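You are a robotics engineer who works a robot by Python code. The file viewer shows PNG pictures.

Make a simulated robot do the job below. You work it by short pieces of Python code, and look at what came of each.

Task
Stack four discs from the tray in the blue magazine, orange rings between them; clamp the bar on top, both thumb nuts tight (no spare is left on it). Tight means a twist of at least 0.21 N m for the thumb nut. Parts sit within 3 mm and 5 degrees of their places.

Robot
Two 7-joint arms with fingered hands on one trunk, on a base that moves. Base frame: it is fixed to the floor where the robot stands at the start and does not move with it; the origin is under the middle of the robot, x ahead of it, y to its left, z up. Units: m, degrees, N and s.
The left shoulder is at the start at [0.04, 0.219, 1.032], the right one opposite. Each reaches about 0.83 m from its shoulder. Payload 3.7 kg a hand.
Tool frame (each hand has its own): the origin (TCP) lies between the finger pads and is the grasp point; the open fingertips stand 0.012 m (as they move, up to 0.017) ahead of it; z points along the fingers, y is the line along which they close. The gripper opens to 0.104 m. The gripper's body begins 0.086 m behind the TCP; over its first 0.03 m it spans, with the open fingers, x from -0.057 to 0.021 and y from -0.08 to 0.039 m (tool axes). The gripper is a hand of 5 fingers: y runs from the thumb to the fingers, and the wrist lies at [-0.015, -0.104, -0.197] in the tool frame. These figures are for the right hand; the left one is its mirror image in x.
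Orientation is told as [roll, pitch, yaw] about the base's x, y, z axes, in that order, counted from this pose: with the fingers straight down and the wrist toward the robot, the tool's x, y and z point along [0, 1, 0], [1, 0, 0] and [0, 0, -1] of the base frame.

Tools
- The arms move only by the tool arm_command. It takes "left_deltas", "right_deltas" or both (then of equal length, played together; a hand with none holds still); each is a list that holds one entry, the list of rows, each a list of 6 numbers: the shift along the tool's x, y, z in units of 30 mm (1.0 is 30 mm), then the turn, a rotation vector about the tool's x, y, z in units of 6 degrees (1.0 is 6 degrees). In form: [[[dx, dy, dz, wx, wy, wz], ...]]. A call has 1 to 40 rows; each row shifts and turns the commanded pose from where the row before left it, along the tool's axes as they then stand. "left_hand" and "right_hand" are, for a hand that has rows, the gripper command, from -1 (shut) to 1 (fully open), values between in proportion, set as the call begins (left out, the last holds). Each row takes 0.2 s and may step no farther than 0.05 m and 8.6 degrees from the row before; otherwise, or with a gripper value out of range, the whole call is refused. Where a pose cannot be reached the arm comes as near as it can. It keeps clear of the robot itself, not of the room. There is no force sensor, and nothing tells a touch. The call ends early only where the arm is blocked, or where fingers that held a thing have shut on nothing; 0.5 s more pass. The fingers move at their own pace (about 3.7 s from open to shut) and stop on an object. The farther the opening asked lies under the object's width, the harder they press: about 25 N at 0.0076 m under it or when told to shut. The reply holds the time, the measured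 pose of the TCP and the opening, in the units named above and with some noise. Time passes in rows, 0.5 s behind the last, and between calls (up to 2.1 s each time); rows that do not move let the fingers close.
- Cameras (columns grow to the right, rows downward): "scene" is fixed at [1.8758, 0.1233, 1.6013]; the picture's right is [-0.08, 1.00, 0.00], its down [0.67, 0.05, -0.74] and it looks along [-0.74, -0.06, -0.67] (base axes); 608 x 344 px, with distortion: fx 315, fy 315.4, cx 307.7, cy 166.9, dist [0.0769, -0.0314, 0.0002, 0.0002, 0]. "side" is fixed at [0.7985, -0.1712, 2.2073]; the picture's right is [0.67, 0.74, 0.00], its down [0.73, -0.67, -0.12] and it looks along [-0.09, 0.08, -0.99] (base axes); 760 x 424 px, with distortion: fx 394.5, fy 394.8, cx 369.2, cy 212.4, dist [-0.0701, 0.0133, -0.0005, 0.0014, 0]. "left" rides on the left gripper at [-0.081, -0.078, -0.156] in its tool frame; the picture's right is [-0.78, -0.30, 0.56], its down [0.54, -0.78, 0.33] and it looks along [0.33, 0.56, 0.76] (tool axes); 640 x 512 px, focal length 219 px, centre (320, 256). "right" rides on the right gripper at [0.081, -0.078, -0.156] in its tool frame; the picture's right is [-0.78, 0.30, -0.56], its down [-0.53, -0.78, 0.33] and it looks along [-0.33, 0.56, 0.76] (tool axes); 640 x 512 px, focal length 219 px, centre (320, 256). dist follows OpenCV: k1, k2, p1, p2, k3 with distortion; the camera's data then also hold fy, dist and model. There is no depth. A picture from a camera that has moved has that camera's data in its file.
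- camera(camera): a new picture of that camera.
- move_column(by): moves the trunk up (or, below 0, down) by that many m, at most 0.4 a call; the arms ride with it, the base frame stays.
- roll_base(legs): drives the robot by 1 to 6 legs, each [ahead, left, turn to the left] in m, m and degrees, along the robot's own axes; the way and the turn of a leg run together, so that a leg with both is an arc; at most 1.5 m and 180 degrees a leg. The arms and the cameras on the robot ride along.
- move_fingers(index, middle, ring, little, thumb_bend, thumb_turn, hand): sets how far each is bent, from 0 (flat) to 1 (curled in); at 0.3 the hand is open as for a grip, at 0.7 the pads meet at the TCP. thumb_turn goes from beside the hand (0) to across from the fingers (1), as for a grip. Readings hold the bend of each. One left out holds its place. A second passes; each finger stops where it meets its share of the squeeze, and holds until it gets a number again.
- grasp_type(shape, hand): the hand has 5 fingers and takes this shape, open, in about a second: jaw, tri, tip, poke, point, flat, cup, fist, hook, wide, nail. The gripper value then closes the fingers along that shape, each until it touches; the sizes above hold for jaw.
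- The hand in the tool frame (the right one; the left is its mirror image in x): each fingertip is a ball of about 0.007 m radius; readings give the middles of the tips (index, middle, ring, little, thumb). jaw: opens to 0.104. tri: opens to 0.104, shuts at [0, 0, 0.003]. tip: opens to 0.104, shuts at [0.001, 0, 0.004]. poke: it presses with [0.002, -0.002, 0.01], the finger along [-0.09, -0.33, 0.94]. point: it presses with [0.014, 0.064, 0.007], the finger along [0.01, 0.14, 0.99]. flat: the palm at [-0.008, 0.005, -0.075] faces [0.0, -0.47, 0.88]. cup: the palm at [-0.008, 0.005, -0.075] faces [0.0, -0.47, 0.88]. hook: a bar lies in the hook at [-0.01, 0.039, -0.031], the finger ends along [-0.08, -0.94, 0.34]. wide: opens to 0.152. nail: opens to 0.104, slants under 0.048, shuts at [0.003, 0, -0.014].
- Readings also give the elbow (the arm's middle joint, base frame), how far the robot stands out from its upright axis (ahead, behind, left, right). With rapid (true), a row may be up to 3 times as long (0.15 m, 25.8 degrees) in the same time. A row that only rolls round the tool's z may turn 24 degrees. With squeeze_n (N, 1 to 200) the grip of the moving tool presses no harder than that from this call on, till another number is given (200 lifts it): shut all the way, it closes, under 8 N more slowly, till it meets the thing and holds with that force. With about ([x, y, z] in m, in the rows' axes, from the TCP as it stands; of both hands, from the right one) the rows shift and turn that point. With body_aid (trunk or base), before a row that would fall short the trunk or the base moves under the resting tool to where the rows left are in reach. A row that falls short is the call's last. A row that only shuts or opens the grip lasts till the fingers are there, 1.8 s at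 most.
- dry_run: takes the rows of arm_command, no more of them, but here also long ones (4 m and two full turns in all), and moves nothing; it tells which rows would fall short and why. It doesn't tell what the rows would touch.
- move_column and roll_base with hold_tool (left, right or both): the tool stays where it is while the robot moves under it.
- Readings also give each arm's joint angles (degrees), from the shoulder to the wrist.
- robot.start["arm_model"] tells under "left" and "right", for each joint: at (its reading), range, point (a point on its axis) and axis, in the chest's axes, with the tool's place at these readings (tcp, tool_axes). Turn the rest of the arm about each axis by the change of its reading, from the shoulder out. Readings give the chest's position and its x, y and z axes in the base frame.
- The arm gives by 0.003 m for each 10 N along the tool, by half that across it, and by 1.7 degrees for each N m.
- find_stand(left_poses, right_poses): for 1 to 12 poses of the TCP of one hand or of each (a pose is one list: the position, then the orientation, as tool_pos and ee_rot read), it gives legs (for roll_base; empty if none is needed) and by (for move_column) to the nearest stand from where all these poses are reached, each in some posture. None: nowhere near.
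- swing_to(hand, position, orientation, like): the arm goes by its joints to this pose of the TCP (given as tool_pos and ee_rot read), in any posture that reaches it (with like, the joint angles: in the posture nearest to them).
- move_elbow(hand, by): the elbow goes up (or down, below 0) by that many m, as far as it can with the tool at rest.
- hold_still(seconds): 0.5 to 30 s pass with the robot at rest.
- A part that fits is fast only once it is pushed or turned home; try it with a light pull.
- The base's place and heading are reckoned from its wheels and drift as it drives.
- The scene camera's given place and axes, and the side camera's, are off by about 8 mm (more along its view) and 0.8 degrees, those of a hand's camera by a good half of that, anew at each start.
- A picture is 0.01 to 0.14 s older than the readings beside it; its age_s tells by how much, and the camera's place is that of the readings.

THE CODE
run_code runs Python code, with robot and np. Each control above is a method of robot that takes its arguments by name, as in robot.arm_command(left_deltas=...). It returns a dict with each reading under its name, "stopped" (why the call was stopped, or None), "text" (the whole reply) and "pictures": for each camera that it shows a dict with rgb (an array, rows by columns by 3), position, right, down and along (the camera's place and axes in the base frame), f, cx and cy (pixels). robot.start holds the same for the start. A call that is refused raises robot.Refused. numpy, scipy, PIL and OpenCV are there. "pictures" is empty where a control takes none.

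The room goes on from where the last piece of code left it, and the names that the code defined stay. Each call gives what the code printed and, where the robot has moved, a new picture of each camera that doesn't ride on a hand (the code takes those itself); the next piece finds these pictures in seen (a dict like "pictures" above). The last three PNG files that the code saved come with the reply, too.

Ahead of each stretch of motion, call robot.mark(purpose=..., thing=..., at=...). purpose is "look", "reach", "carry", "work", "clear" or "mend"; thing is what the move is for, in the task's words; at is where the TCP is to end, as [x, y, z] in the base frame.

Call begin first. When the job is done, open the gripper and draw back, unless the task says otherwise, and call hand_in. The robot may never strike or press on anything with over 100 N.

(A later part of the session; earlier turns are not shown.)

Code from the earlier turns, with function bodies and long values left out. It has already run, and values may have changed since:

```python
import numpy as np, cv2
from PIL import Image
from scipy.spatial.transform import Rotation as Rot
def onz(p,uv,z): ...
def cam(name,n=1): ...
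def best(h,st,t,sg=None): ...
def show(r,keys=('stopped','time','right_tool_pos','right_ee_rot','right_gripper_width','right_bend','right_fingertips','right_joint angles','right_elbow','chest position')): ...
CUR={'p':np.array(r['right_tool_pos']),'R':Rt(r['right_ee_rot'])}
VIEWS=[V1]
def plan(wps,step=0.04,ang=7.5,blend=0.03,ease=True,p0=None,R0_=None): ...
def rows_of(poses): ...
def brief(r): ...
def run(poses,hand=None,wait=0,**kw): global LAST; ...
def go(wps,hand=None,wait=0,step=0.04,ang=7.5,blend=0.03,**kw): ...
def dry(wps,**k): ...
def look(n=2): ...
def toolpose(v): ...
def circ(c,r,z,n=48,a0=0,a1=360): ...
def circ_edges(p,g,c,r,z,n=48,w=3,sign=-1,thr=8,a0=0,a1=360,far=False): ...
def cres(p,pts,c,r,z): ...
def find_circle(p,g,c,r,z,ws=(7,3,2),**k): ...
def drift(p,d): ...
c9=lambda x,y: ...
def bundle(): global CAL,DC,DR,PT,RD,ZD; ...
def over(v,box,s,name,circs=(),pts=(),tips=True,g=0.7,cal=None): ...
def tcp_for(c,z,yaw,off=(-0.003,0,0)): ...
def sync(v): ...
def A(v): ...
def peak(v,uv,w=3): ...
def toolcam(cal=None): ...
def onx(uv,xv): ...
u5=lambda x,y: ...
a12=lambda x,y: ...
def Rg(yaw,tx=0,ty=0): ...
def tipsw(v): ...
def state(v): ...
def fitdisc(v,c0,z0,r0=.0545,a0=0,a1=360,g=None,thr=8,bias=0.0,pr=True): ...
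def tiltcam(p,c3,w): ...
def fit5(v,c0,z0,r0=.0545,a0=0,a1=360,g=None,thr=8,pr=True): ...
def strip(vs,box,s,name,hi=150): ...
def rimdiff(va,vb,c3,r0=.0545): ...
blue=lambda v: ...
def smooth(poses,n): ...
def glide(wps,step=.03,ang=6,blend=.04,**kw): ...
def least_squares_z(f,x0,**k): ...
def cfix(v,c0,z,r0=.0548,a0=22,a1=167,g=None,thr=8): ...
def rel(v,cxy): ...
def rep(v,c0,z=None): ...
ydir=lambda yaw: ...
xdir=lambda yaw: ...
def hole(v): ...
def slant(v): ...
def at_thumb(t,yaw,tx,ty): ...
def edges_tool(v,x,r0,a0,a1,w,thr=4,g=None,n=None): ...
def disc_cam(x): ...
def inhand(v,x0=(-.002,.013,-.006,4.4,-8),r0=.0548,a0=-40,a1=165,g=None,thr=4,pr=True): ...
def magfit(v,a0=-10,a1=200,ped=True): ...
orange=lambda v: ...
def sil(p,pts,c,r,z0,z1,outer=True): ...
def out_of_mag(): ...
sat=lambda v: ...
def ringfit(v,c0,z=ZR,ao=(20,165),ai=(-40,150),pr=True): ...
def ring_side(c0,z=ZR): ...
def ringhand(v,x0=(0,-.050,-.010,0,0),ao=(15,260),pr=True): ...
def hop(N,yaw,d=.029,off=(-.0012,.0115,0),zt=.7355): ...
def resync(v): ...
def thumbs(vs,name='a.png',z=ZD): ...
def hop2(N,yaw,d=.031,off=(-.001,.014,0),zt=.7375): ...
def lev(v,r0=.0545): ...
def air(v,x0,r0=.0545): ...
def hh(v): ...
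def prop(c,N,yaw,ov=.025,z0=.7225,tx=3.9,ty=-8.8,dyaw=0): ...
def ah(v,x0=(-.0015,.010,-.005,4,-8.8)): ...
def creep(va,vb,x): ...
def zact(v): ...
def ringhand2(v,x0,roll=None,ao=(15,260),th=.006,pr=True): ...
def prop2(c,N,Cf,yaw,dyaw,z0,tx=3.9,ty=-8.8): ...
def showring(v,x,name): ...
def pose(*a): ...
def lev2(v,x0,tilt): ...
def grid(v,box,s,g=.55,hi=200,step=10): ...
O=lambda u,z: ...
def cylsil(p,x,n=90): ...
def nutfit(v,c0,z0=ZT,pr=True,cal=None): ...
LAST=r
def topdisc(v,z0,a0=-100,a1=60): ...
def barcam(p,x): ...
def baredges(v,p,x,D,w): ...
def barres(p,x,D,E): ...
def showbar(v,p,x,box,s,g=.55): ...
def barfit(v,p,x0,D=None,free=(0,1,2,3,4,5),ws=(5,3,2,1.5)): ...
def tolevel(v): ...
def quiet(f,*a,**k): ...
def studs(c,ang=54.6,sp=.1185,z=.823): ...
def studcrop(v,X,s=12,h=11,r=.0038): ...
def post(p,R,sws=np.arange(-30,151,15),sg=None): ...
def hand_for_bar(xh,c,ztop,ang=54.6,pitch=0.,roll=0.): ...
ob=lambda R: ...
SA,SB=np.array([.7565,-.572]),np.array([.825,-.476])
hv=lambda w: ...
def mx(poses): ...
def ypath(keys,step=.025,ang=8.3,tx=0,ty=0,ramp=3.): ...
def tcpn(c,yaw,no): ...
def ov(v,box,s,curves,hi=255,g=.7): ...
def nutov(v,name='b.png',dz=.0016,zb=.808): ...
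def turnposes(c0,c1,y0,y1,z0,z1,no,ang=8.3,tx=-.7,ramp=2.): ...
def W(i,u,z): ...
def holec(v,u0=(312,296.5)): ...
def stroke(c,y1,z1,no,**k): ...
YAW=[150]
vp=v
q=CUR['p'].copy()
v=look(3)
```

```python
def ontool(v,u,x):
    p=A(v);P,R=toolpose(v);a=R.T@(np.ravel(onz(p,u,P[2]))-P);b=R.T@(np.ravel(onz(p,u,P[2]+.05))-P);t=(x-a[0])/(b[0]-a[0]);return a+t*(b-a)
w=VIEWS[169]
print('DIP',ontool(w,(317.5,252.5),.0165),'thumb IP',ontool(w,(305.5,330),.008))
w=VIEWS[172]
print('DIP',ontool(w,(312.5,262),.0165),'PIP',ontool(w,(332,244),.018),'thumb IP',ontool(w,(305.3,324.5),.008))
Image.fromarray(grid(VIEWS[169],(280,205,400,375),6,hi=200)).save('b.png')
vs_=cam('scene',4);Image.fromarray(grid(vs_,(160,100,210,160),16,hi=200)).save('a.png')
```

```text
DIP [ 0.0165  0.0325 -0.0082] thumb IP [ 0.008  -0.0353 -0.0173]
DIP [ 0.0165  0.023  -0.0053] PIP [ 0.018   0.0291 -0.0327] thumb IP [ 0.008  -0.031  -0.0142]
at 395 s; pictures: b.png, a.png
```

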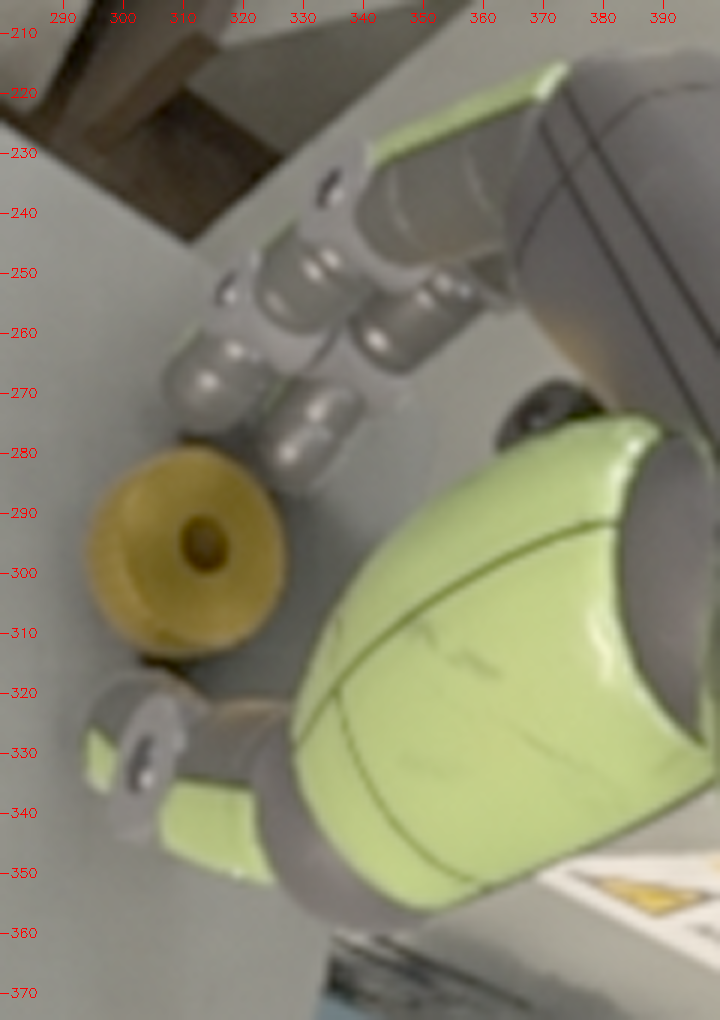

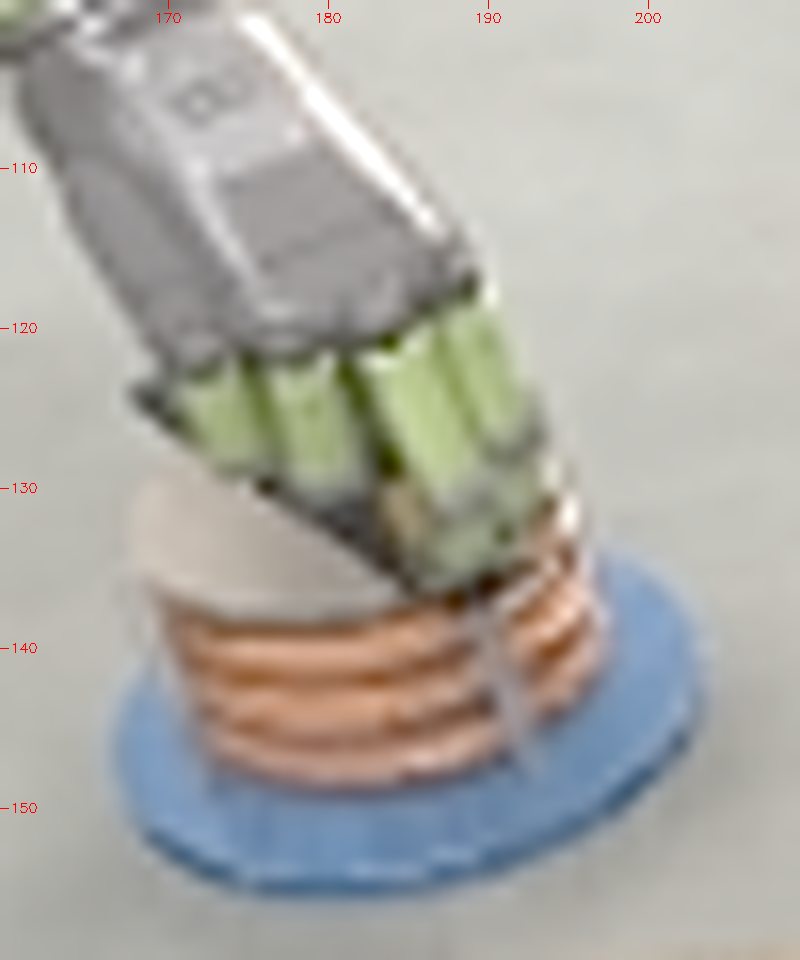

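```python
vp=v
def windback(c,y1,z1,zup,fast=22.):
    y0=YAW[0];p0=CUR['p'].copy();R0_=CUR['R'];tilt=np.degrees(Rot.from_matrix(Rg(y0).T@R0_).as_rotvec())[:2];o=[];y=y0
    for dy,f in((0,.2),(0,.3),(3,.55),(8,.85),(8.3,1.)):
        y+=dy;o.append((p0+f*(np.r_[c,zup]-p0),Rg(y,*(tilt*(1-f)))))
    tail=((8.3,.3),(7,.7),(3,1.));rest=y1-y-sum(a for a,b in tail)
    for n in range(2,40):
        w=np.r_[.65,np.ones(n-2),.65]
        if w.sum()*fast>=rest:break
    for a in w/w.sum()*rest: y+=a;o.append((np.r_[c,zup],Rg(y)))
    for dy,f in tail: y+=dy;o.append((np.r_[c,zup+f*(z1-zup)],Rg(y)))
    return o
def rows_of(poses):
    p,R=CUR['p'],CUR['R'];rows=[]
    for q,Q in poses:
        rows.append([float(round(v,9))+0. for v in np.r_[R.T@(q-p)/0.03,np.degrees(Rot.from_matrix(R.T@Q).as_rotvec())/6]]);p,R=q,Q
    return rows
cB=np.array([.8257,-.4742])
ps=windback(cB,300,.823,.838);t=robot.dry_run(right_deltas=[rows_of(ps)])['text'];print(len(ps),t);assert t.startswith('every')
run(ps,hand=hv(.037));YAW[0]=300
v=look(3);state(v);print(len(VIEWS)-1)
x=nutfit(v,SB,.813);print(rel(v,x[:2]))
strip([vp,v],(255,255,345,345),8,'c.png',200)
```

```text
19 every row is in reach
right fingertips at the last pose, as now bent (base frame): [[0.841, -0.484, 0.818], [0.824, -0.489, 0.819], [0.802, -0.485, 0.888], [0.791, -0.489, 0.892], [0.816, -0.458, 0.818]]
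t 399.0 stop None pos [0.8255, -0.4748, 0.8225] rot [0.0, 0.1, -59.8] err mm [-0.2 -0.6 -0.5] w 0.0382 q [40.9, 89.6, -81.7, 129.6, -155.3, 75.9, -58.3]
["right joints allow a turn about the tool's z of: [360.0, -20.0]"]
pose [ 0.8258 -0.4757  0.8227] err(tool) mm [-0.7  1.3  0.3] rot err [ 0.12 -0.08 -0.18]
 tips [[0.0089, 0.024, 0.0037], [-0.0082, 0.0254, 0.0039], [-0.025, -0.007, -0.0556], [-0.0371, -0.0084, -0.0621], [-0.0003, -0.0269, 0.0027]] [0.56, 0.55, 0.95, 0.96, 0.55, 1.0] z [0.819  0.8188 0.8784 0.8849 0.8201]
180
nut [ 0.8247 -0.4787  0.014   0.8224] 79 0.17
[-0.0024  0.0021]
at 399 s; pictures: scene, side, c.png
```

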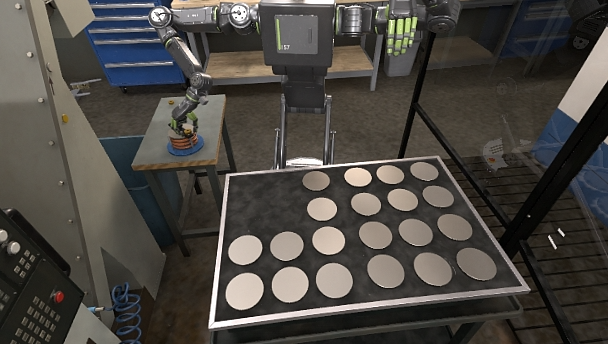

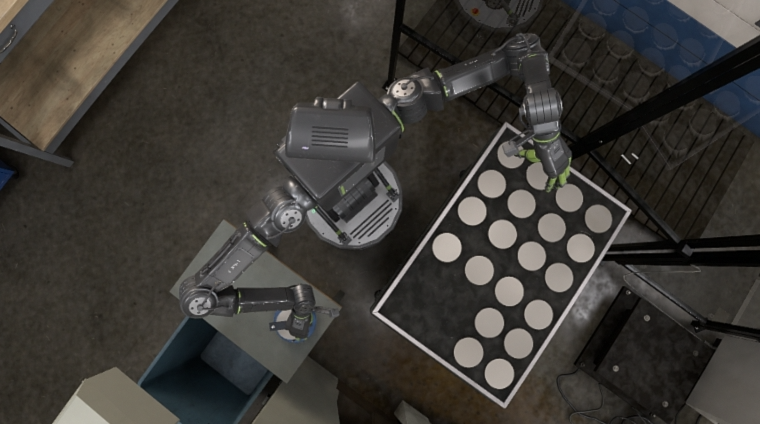

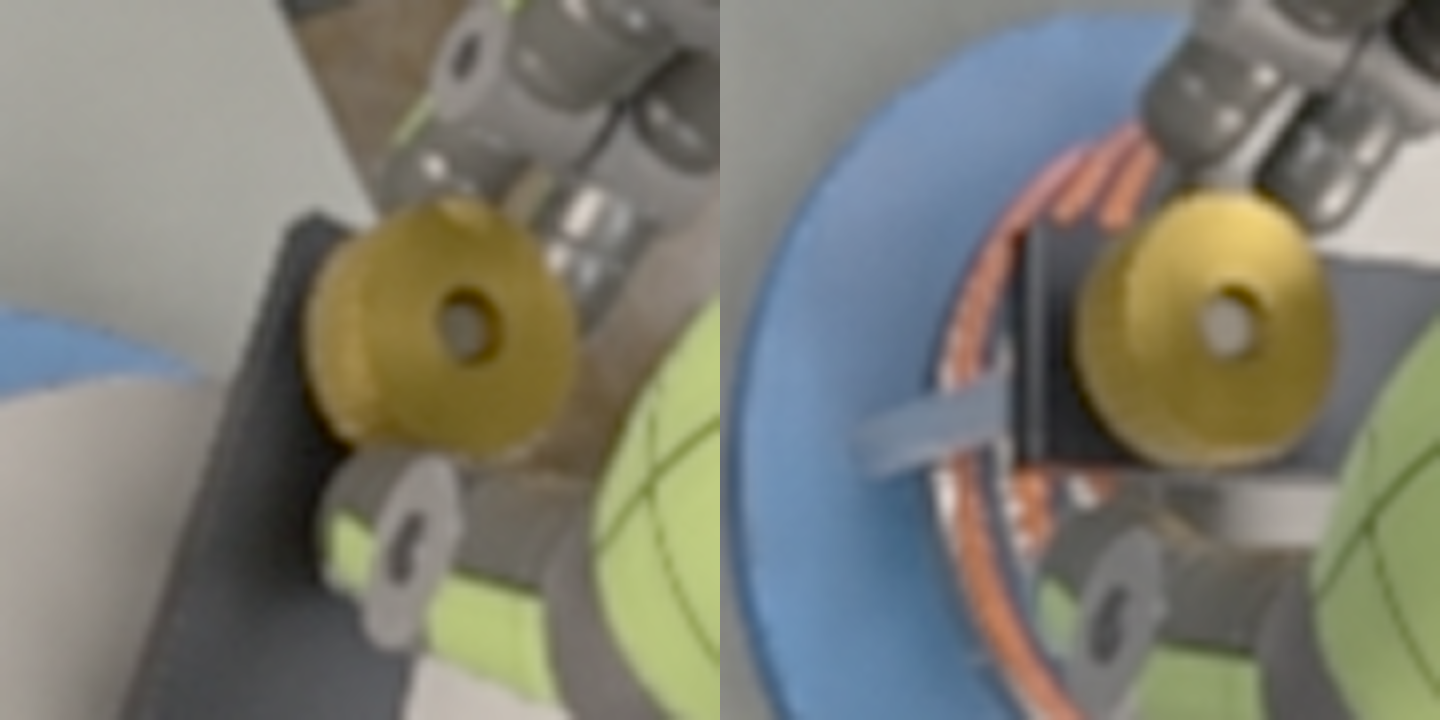

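```python
def magc(v):
    try: return quiet(magfit,v)[0][0]
    except Exception as e: return None
Image.fromarray(np.hstack([grid(VIEWS[179],(280,272,335,322),13,hi=200,step=5),grid(VIEWS[180],(285,272,340,322),13,hi=220,step=5)])).save('b.png')
print(holec(VIEWS[180],(318.6,294.6)))
```

```text
[317.7247 295.7256]
at 399 s; pictures: b.png
```

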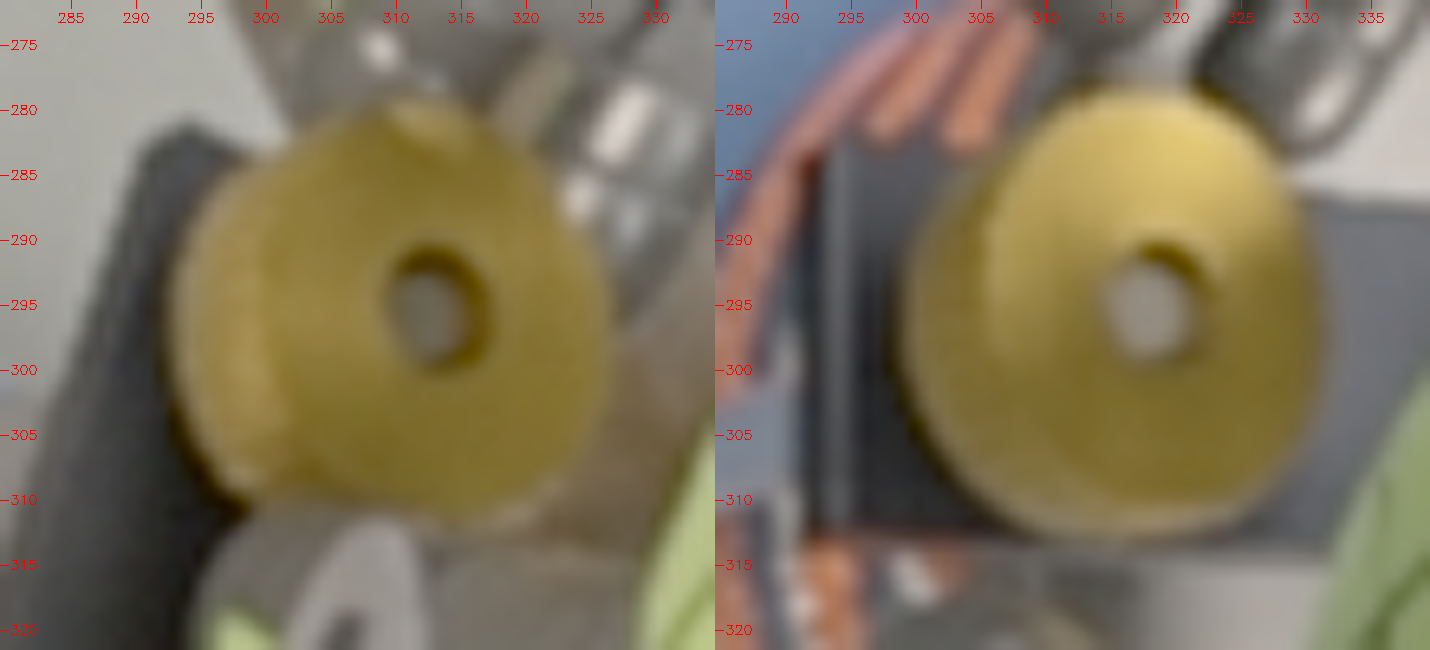

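```python
k179=W(179,(293.7,280.9),.808);k180=W(180,(294.0,312.2),.808);k180b=W(180,(294.0,281.8),.808)
print(k179,k180,k180b,np.linalg.norm(k180-k180b))
m179=magfit(VIEWS[179],ped=False)[0][0];m180=magfit(VIEWS[180],ped=False)[0][0]
for zt in(.822,.823,.824,.825,.826):
    a=W(179,(313.2,295.3),zt);b=W(180,(318.6,294.8),zt)
    print(zt,((a-k179)[:2]*1e3).round(1),((b-k180)[:2]*1e3).round(1),'mag',((a[:2]-m179)*1e3).round(1),((b[:2]-m180)*1e3).round(1),'rel',(rel(VIEWS[179],a[:2])*1e3).round(1),(rel(VIEWS[180],b[:2])*1e3).round(1))
```

```text
[ 0.8213 -0.4581  0.808 ] [ 0.8236 -0.4576  0.808 ] [ 0.8451 -0.4733  0.808 ] 0.026621941570211607
mag [ 0.7911 -0.5246] 0.0784 70 0.14 rel [ -1.  -61.5]
mag [ 0.7924 -0.5232] 0.0777 70 0.23 rel [-52.7  24.3]
0.822 [  6.5 -17.7] [  1.1 -21.3] mag [36.7 48.8] [32.3 44.4] rel [ 1.9 -0.5] [-2.5  2.2]
0.823 [  5.8 -17.8] [  1.3 -20.6] mag [36.  48.8] [32.5 45.1] rel [ 2.4 -1. ] [-2.   1.7]
0.824 [  5.  -17.9] [  1.5 -19.9] mag [35.3 48.7] [32.7 45.8] rel [ 2.9 -1.5] [-1.4  1.2]
0.825 [  4.3 -17.9] [  1.7 -19.2] mag [34.6 48.6] [32.9 46.5] rel [ 3.4 -2. ] [-0.9  0.7]
0.826 [  3.6 -18. ] [  1.9 -18.5] mag [33.9 48.5] [33.1 47.2] rel [ 3.9 -2.5] [-0.4  0.1]
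at 399 s; pictures: none, as the robot has not moved
```

```python
vp=v
Z0=np.zeros(2)
run([],hand=-1,wait=3,squeeze_n=14)
v1=look(2);state(v1)
p0=CUR['p'].copy();ps=[(p0+[0,0,-.001],CUR['R'])]+turnposes(cB,cB+[0,-.0008],300,45,p0[2]-.002,p0[2]-.0035,Z0,ang=13,tx=0)
t=robot.dry_run(right_deltas=[rows_of(ps)])['text'];print(len(ps),t);assert t.startswith('every')
try:
    run(ps)
    YAW[0]=45
    v=look(3);state(v);print(len(VIEWS)-1)
    strip([v1,v],(255,255,345,345),8,'c.png',200)
except robot.Refused as e: print('refused',e)
```

```text
t 401.1 stop None pos [0.8256, -0.475, 0.8224] rot [0.0, 0.0, -60.0] err mm [-0.1 -0.8 -0.6] w 0.0215 q [40.9, 89.5, -81.7, 129.5, -155.3, 76.0, -58.2]
["right joints allow a turn about the tool's z of: [360.0, -20.0]"]
pose [ 0.8259 -0.4758  0.8226] err(tool) mm [-0.6  1.5  0.4] rot err [ 0.09 -0.02 -0.07]
 tips [[0.009, 0.0177, 0.0042], [-0.009, 0.0167, 0.0029], [-0.0242, -0.0068, -0.0636], [-0.0362, -0.0053, -0.0685], [-0.0002, -0.0187, 0.0033]] [0.63, 0.63, 1.0, 1.0, 0.61, 1.0] z [0.8184 0.8197 0.8862 0.8911 0.8193]
23 every row is in reach
right fingertips at the last pose, as now bent (base frame): [[0.831, -0.457, 0.814], [0.844, -0.47, 0.814], [0.838, -0.497, 0.882], [0.847, -0.505, 0.887], [0.812, -0.489, 0.815]]
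t 406.1 stop None pos [0.8245, -0.4754, 0.8208] rot [0.1, 0.2, 45.2] err mm [-1.2 -0.4  1.3] w 0.0201 q [25.3, 99.2, -69.8, 103.5, -33.9, 26.4, 92.7]
["right joints allow a turn about the tool's z of: [180.0, -270.0]"]
pose [ 0.8259 -0.4744  0.822 ] err(tool) mm [ 0.3  0.5 -2.5] rot err [-0.    0.04 -0.24]
 tips [[0.0092, 0.0145, 0.0026], [-0.0084, 0.0149, 0.0034], [-0.0253, -0.0049, -0.0644], [-0.0371, -0.0053, -0.0699], [-0.0002, -0.0187, 0.0033]] [0.64, 0.64, 1.0, 1.0, 0.61, 1.0] z [0.8194 0.8186 0.8864 0.8919 0.8187]
182
at 406 s; pictures: scene, side, c.png
```

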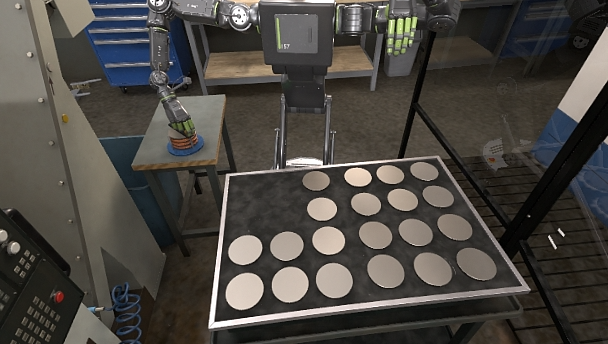

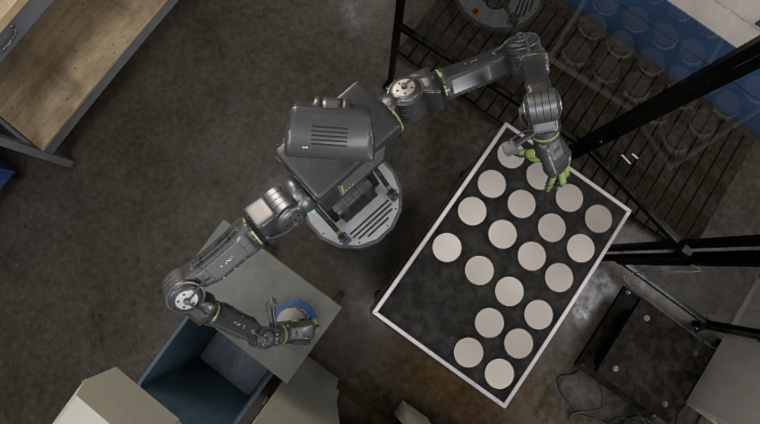

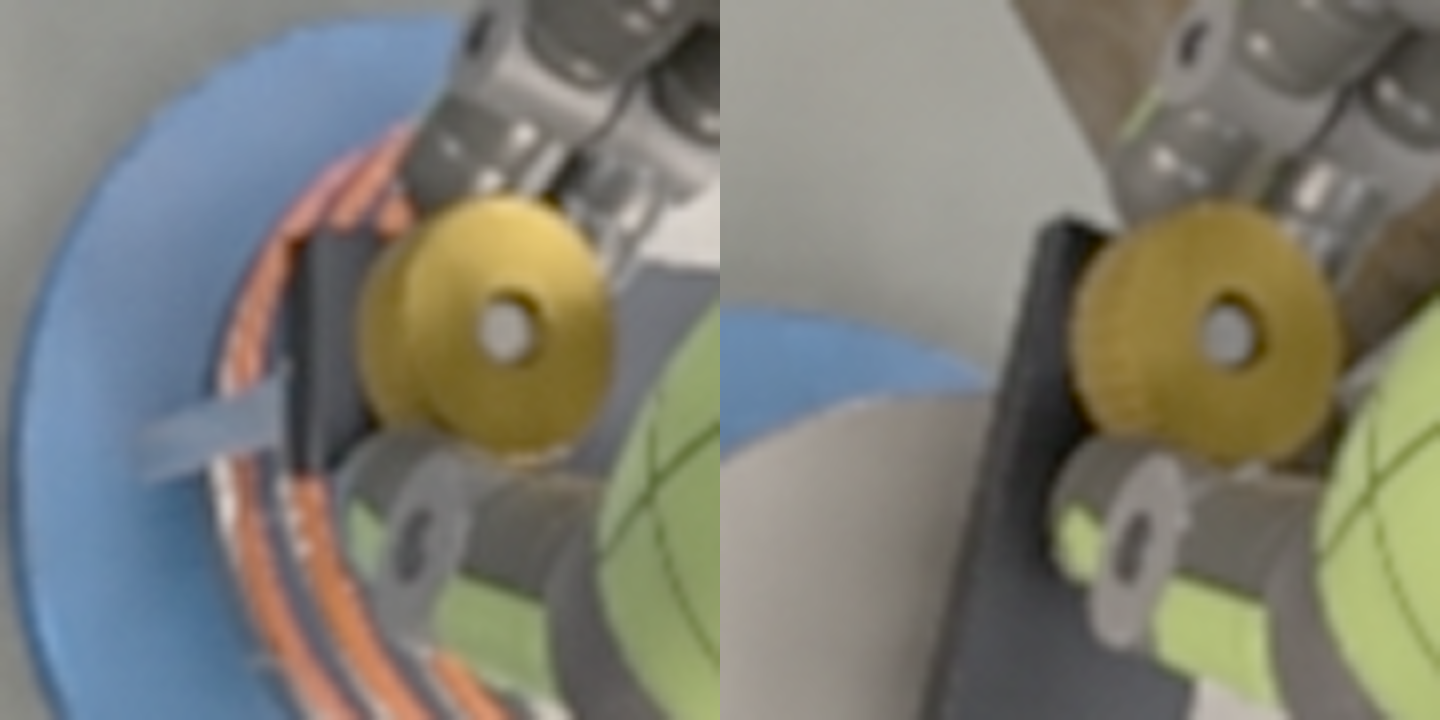

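```python
v=look(8);print(len(VIEWS)-1)
Image.fromarray(np.hstack([grid(VIEWS[179],(280,272,335,322),13,hi=170,step=5),grid(v,(285,272,340,322),13,hi=170,step=5)])).save('b.png')
vs_=cam('scene',8);Image.fromarray(grid(vs_,(160,110,210,160),16,hi=220)).save('a.png')
Image.fromarray(grid(v,(215,240,375,440),6,hi=200)).save('c.png')
magfit(v,ped=False);print(holec(v,(318.5,296)))
```

```text
183
mag [ 0.7912 -0.5238] 0.0785 72 0.16 rel [-10.1 -59.5]
[317.9903 296.7104]
at 406 s; pictures: b.png, a.png, c.png
```

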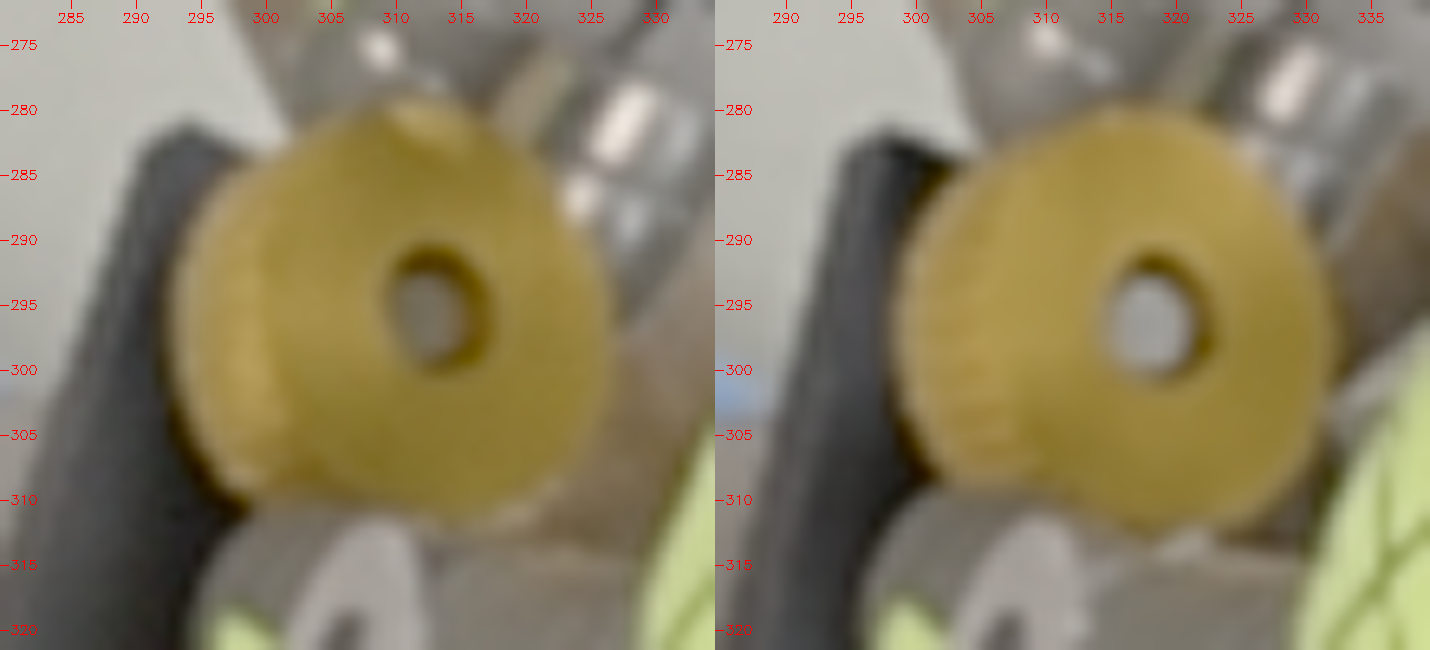

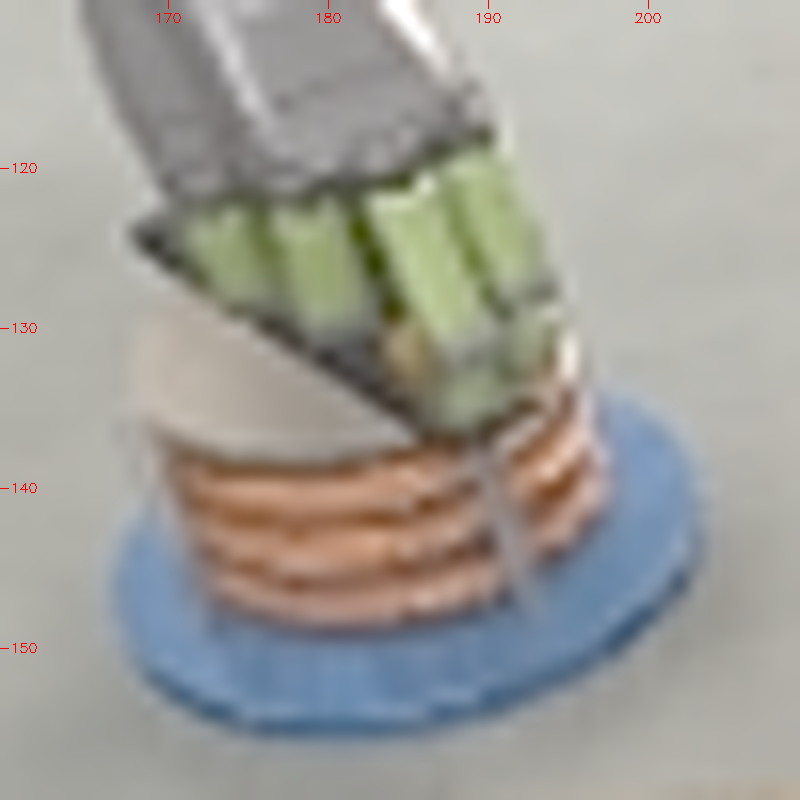

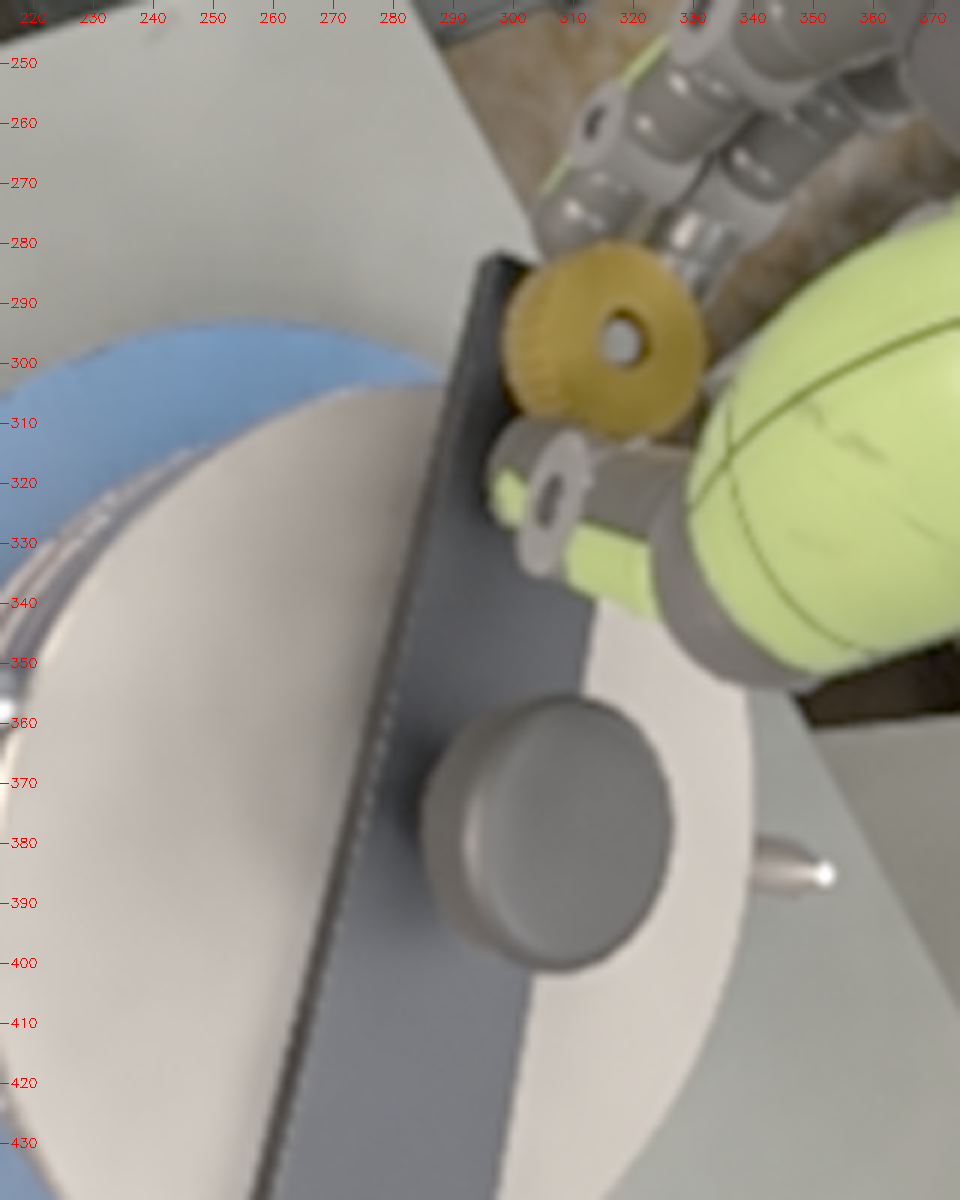

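```python
vp=v
q=CUR['p'].copy();q[2]=.8255
glide([(q,CUR['R'])],step=.008)
v=look(6);state(v);print(len(VIEWS)-1)
magfit(v,ped=False)
Image.fromarray(np.hstack([grid(a,(285,272,340,322),13,hi=170,step=5) for a in(vp,v)])).save('b.png')
```

```text
t 407.0 stop None pos [0.8262, -0.475, 0.8224] rot [0.2, 0.2, 45.2] err mm [ 0.5  0.  -3.1] w 0.0195 q [25.3, 99.6, -69.8, 103.9, -33.7, 26.4, 92.6]
["right joints allow a turn about the tool's z of: [180.0, -320.0]"]
pose [ 0.8262 -0.475   0.8225] err(tool) mm [-0.4  0.3  3. ] rot err [ 0.12  0.09 -0.21]
 tips [[0.0087, 0.0166, 0.0036], [-0.0092, 0.0157, 0.004], [-0.0253, -0.0049, -0.0644], [-0.0371, -0.0053, -0.0699], [-0.0002, -0.0187, 0.0033]] [0.64, 0.64, 1.0, 1.0, 0.61, 1.0] z [0.8189 0.8185 0.8869 0.8924 0.8192]
184
mag [ 0.7921 -0.5247] 0.0784 72 0.15 rel [-10.8 -59.2]
at 407 s; pictures: scene, side, b.png
```

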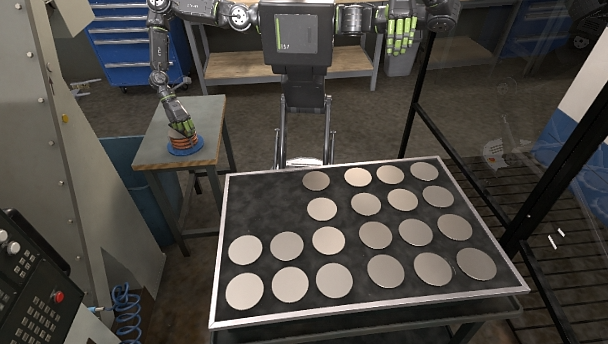

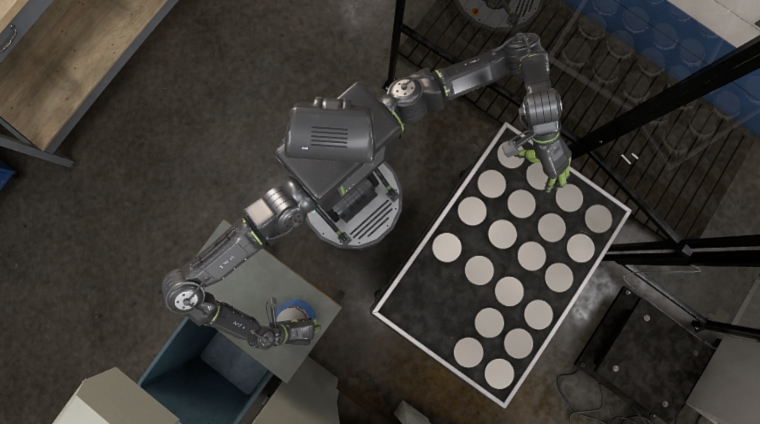

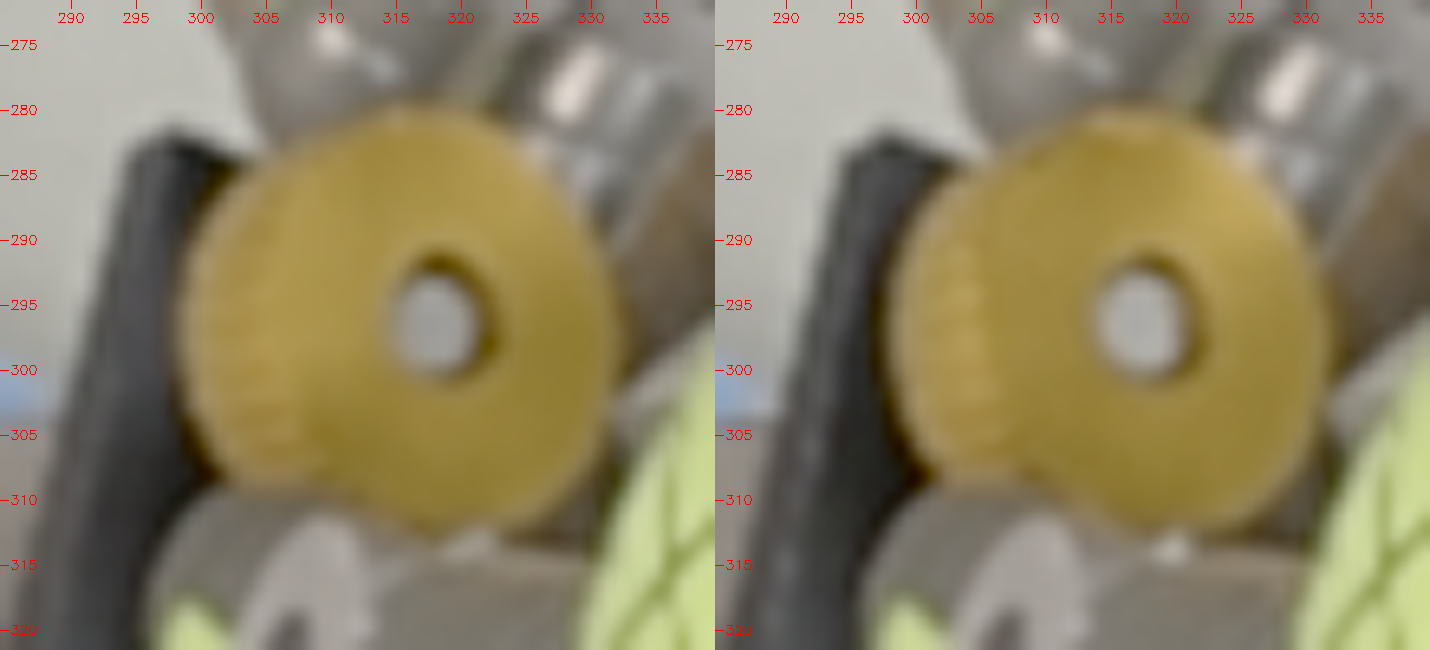

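```python
def cycle(c,z,y0=300,y1=42,sq=14,ang=17,dz=.001,dc=np.array([0,-.0008])):
    ps=windback(c,y0,z,max(z+.013,.834));t=robot.dry_run(right_deltas=[rows_of(ps)])['text'];assert t.startswith('every'),t
    quiet(run,ps,hand=hv(.036));YAW[0]=y0;a=look(4)
    ps=[(CUR['p'].copy(),CUR['R'].copy())]+turnposes(c,c+dc,y0,y1,z,z-dz,Z0,ang=ang,tx=0)
    t=robot.dry_run(right_deltas=[rows_of(ps)])['text'];assert t.startswith('every'),t
    run(ps,hand=-1,squeeze_n=sq);YAW[0]=y1;b=look(4);state(b);print(len(VIEWS)-1)
    return a,b
vp=v
a,v=cycle(cB,.8225)
Image.fromarray(np.hstack([grid(w,(285,270,340,330),10,hi=190,step=5) for w in(vp,a,v)])).save('b.png')
```

```text
t 416.4 stop None pos [0.8304, -0.4797, 0.8211] rot [0.0, -0.3, 41.3] err mm [ 4.7 -4.7 -0.4] w 0.0146 q [21.0, 100.2, -66.9, 104.3, -30.2, 22.9, 92.2]
["right joints allow a turn about the tool's z of: [180.0, -270.0]"]
pose [ 0.8293 -0.4796  0.8205] err(tool) mm [-5.8 -0.4  1. ] rot err [-0.16 -0.17  0.55]
 tips [[0.0103, 0.0171, 0.0045], [-0.0096, 0.0099, 0.0022], [-0.0252, -0.0036, -0.0657], [-0.037, -0.0052, -0.0706], [-0.0051, -0.0159, 0.0028]] [0.62, 0.69, 1.0, 1.0, 0.63, 1.0] z [0.816  0.8183 0.8862 0.8912 0.8176]
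186
at 416 s; pictures: scene, side, b.png
```

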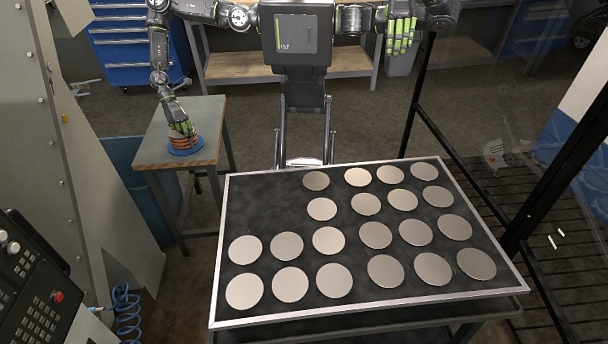

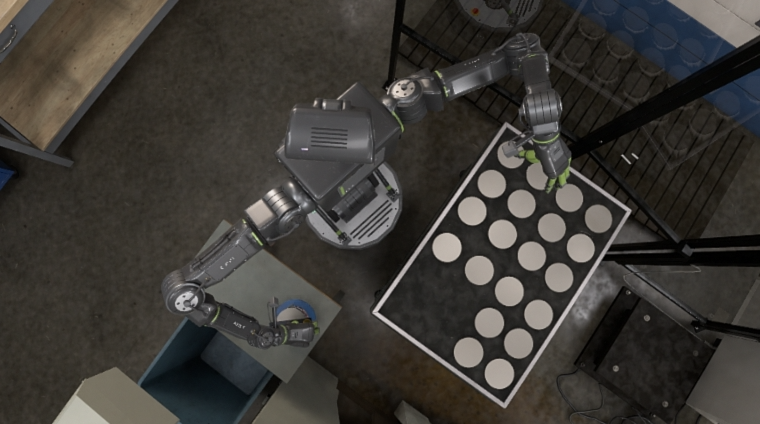

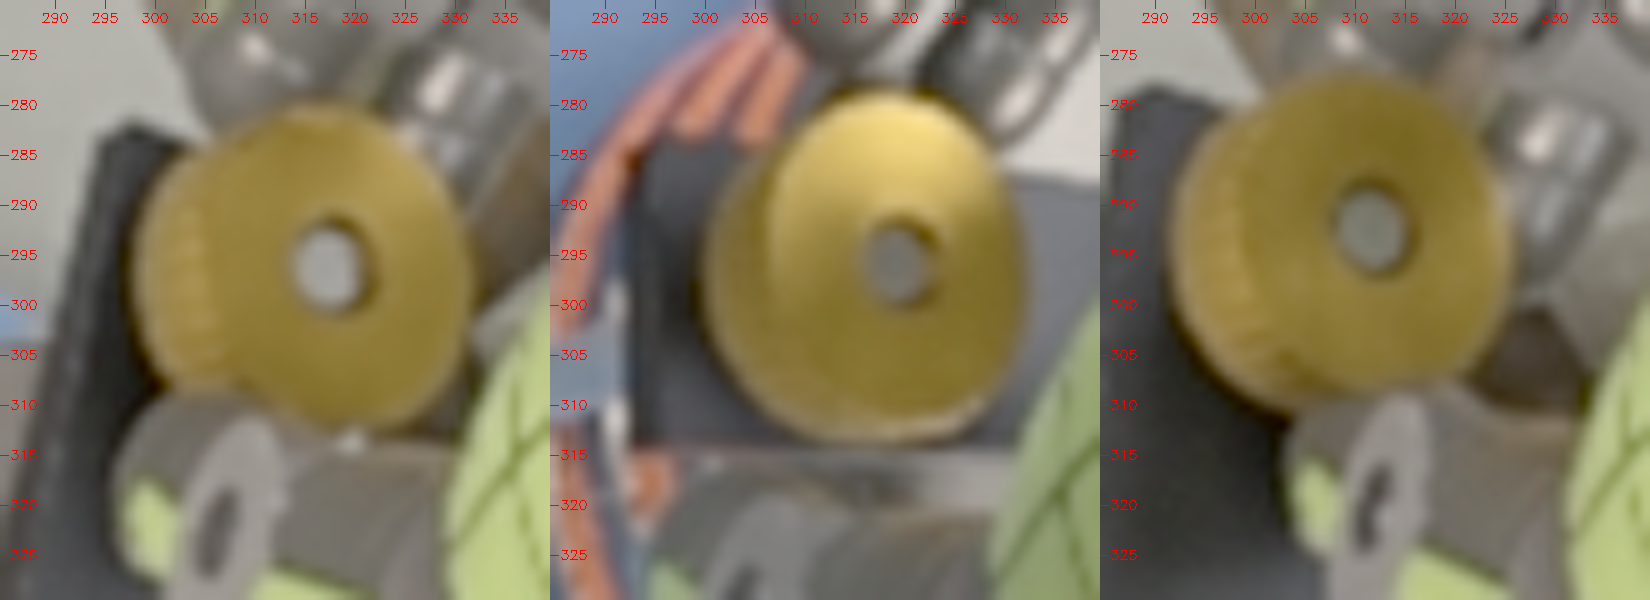

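```python
print(LAST['text'])
v=look(8);state(v);magfit(v,ped=False);state(a);magfit(a,ped=False)
for zt in(.823,.824,.825,.826):
    print(zt,W(-1,(311.7,292.3),zt),rel(v,W(-1,(311.7,292.3),zt)[:2])*1e3,W(184,(317.9,296.3),zt))
Image.fromarray(np.hstack([grid(w,(215,240,375,500),5,hi=200) for w in(vp,v)])).save('c.png')
vs2=cam('scene',8);Image.fromarray(np.hstack([grid(w,(160,110,210,160),14,hi=220) for w in(vs_,vs2)])).save('a.png')
```

```text
time: 416.4
left_tool_pos: [0.9243, 0.28, 1.2452]
left_ee_rot: [0.2, 0.1, -0.1]
left_gripper_width: 0.1033
left_shape: jaw
left_bend: [0.3, 0.3, 0.3, 0.3, 0.3, 0.97]
left_fingertips: [[-0.0058, 0.0574, 0.0036], [0.011, 0.059, 0.0039], [0.0278, 0.0602, 0.0], [0.0431, 0.0566, -0.0188], [0.0004, -0.0595, 0.0018]]
left_joint angles: [112.5, 68.4, -63.3, 113.1, -89.8, 104.1, -136.4]
left_elbow: [0.6833, 0.4798, 1.2521]
right_tool_pos: [0.8304, -0.4797, 0.8211]
right_ee_rot: [0.0, -0.3, 41.3]
right_gripper_width: 0.0146
right_shape: tri
right_bend: [0.62, 0.69, 1.0, 1.0, 0.63, 1.0]
right_fingertips: [[0.0103, 0.0171, 0.0045], [-0.0096, 0.0099, 0.0022], [-0.0252, -0.0036, -0.0657], [-0.037, -0.0052, -0.0706], [-0.0051, -0.0159, 0.0028]]
right_joint angles: [21.0, 100.2, -66.9, 104.3, -30.2, 22.9, 92.2]
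right_elbow: [0.5557, -0.562, 1.2322]
right joints allow a turn about the tool's z of: [180.0, -270.0]
trunk travel left (down, up): [-0.428, 0.043]
robot x, y, heading: [0.5226, -0.0286, -0.2]
stands out: [0.475, 0.322, 0.578, 0.601]
chest position: [0.5256, -0.0313, 1.1924]
chest axes: [[1.0, -0.003, -0.0018], [0.003, 1.0, 0.002], [0.0018, -0.002, 1.0]]
pose [ 0.8293 -0.4796  0.8205] err(tool) mm [-5.8 -0.4  1. ] rot err [-0.16 -0.17  0.55]
 tips [[0.0103, 0.0171, 0.0045], [-0.0096, 0.0099, 0.0022], [-0.0252, -0.0036, -0.0657], [-0.037, -0.0052, -0.0706], [-0.0051, -0.0159, 0.0028]] [0.62, 0.69, 1.0, 1.0, 0.63, 1.0] z [0.816  0.8183 0.8862 0.8912 0.8176]
mag [ 0.7897 -0.5235] 0.0781 72 0.14 rel [ -6.7 -58.7]
pose [ 0.8264 -0.474   0.8215] err(tool) mm [ 1.1 -0.5  0. ] rot err [  0.1   -0.04 101.95]
 tips [[0.0089, 0.0246, 0.0038], [-0.0092, 0.0259, 0.0047], [-0.0244, -0.0063, -0.0553], [-0.0358, -0.0092, -0.0617], [-0.0006, -0.0252, 0.0034]] [0.56, 0.56, 0.95, 0.96, 0.57, 1.0] z [0.8177 0.8168 0.8768 0.8832 0.8181]
mag [ 0.792  -0.5216] 0.0777 70 0.3 rel [-53.6  24. ]
0.823 [ 0.8246 -0.4755  0.823 ] [ 6.1359 -0.8371] [ 0.8273 -0.4762  0.823 ]
0.824 [ 0.8239 -0.4755  0.824 ] [ 6.6208 -1.3417] [ 0.8266 -0.4762  0.824 ]
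0.825 [ 0.8232 -0.4755  0.825 ] [ 7.1056 -1.8464] [ 0.8259 -0.4762  0.825 ]
0.826 [ 0.8225 -0.4755  0.826 ] [ 7.5905 -2.3511] [ 0.8252 -0.4762  0.826 ]
at 416 s; pictures: c.png, a.png
```

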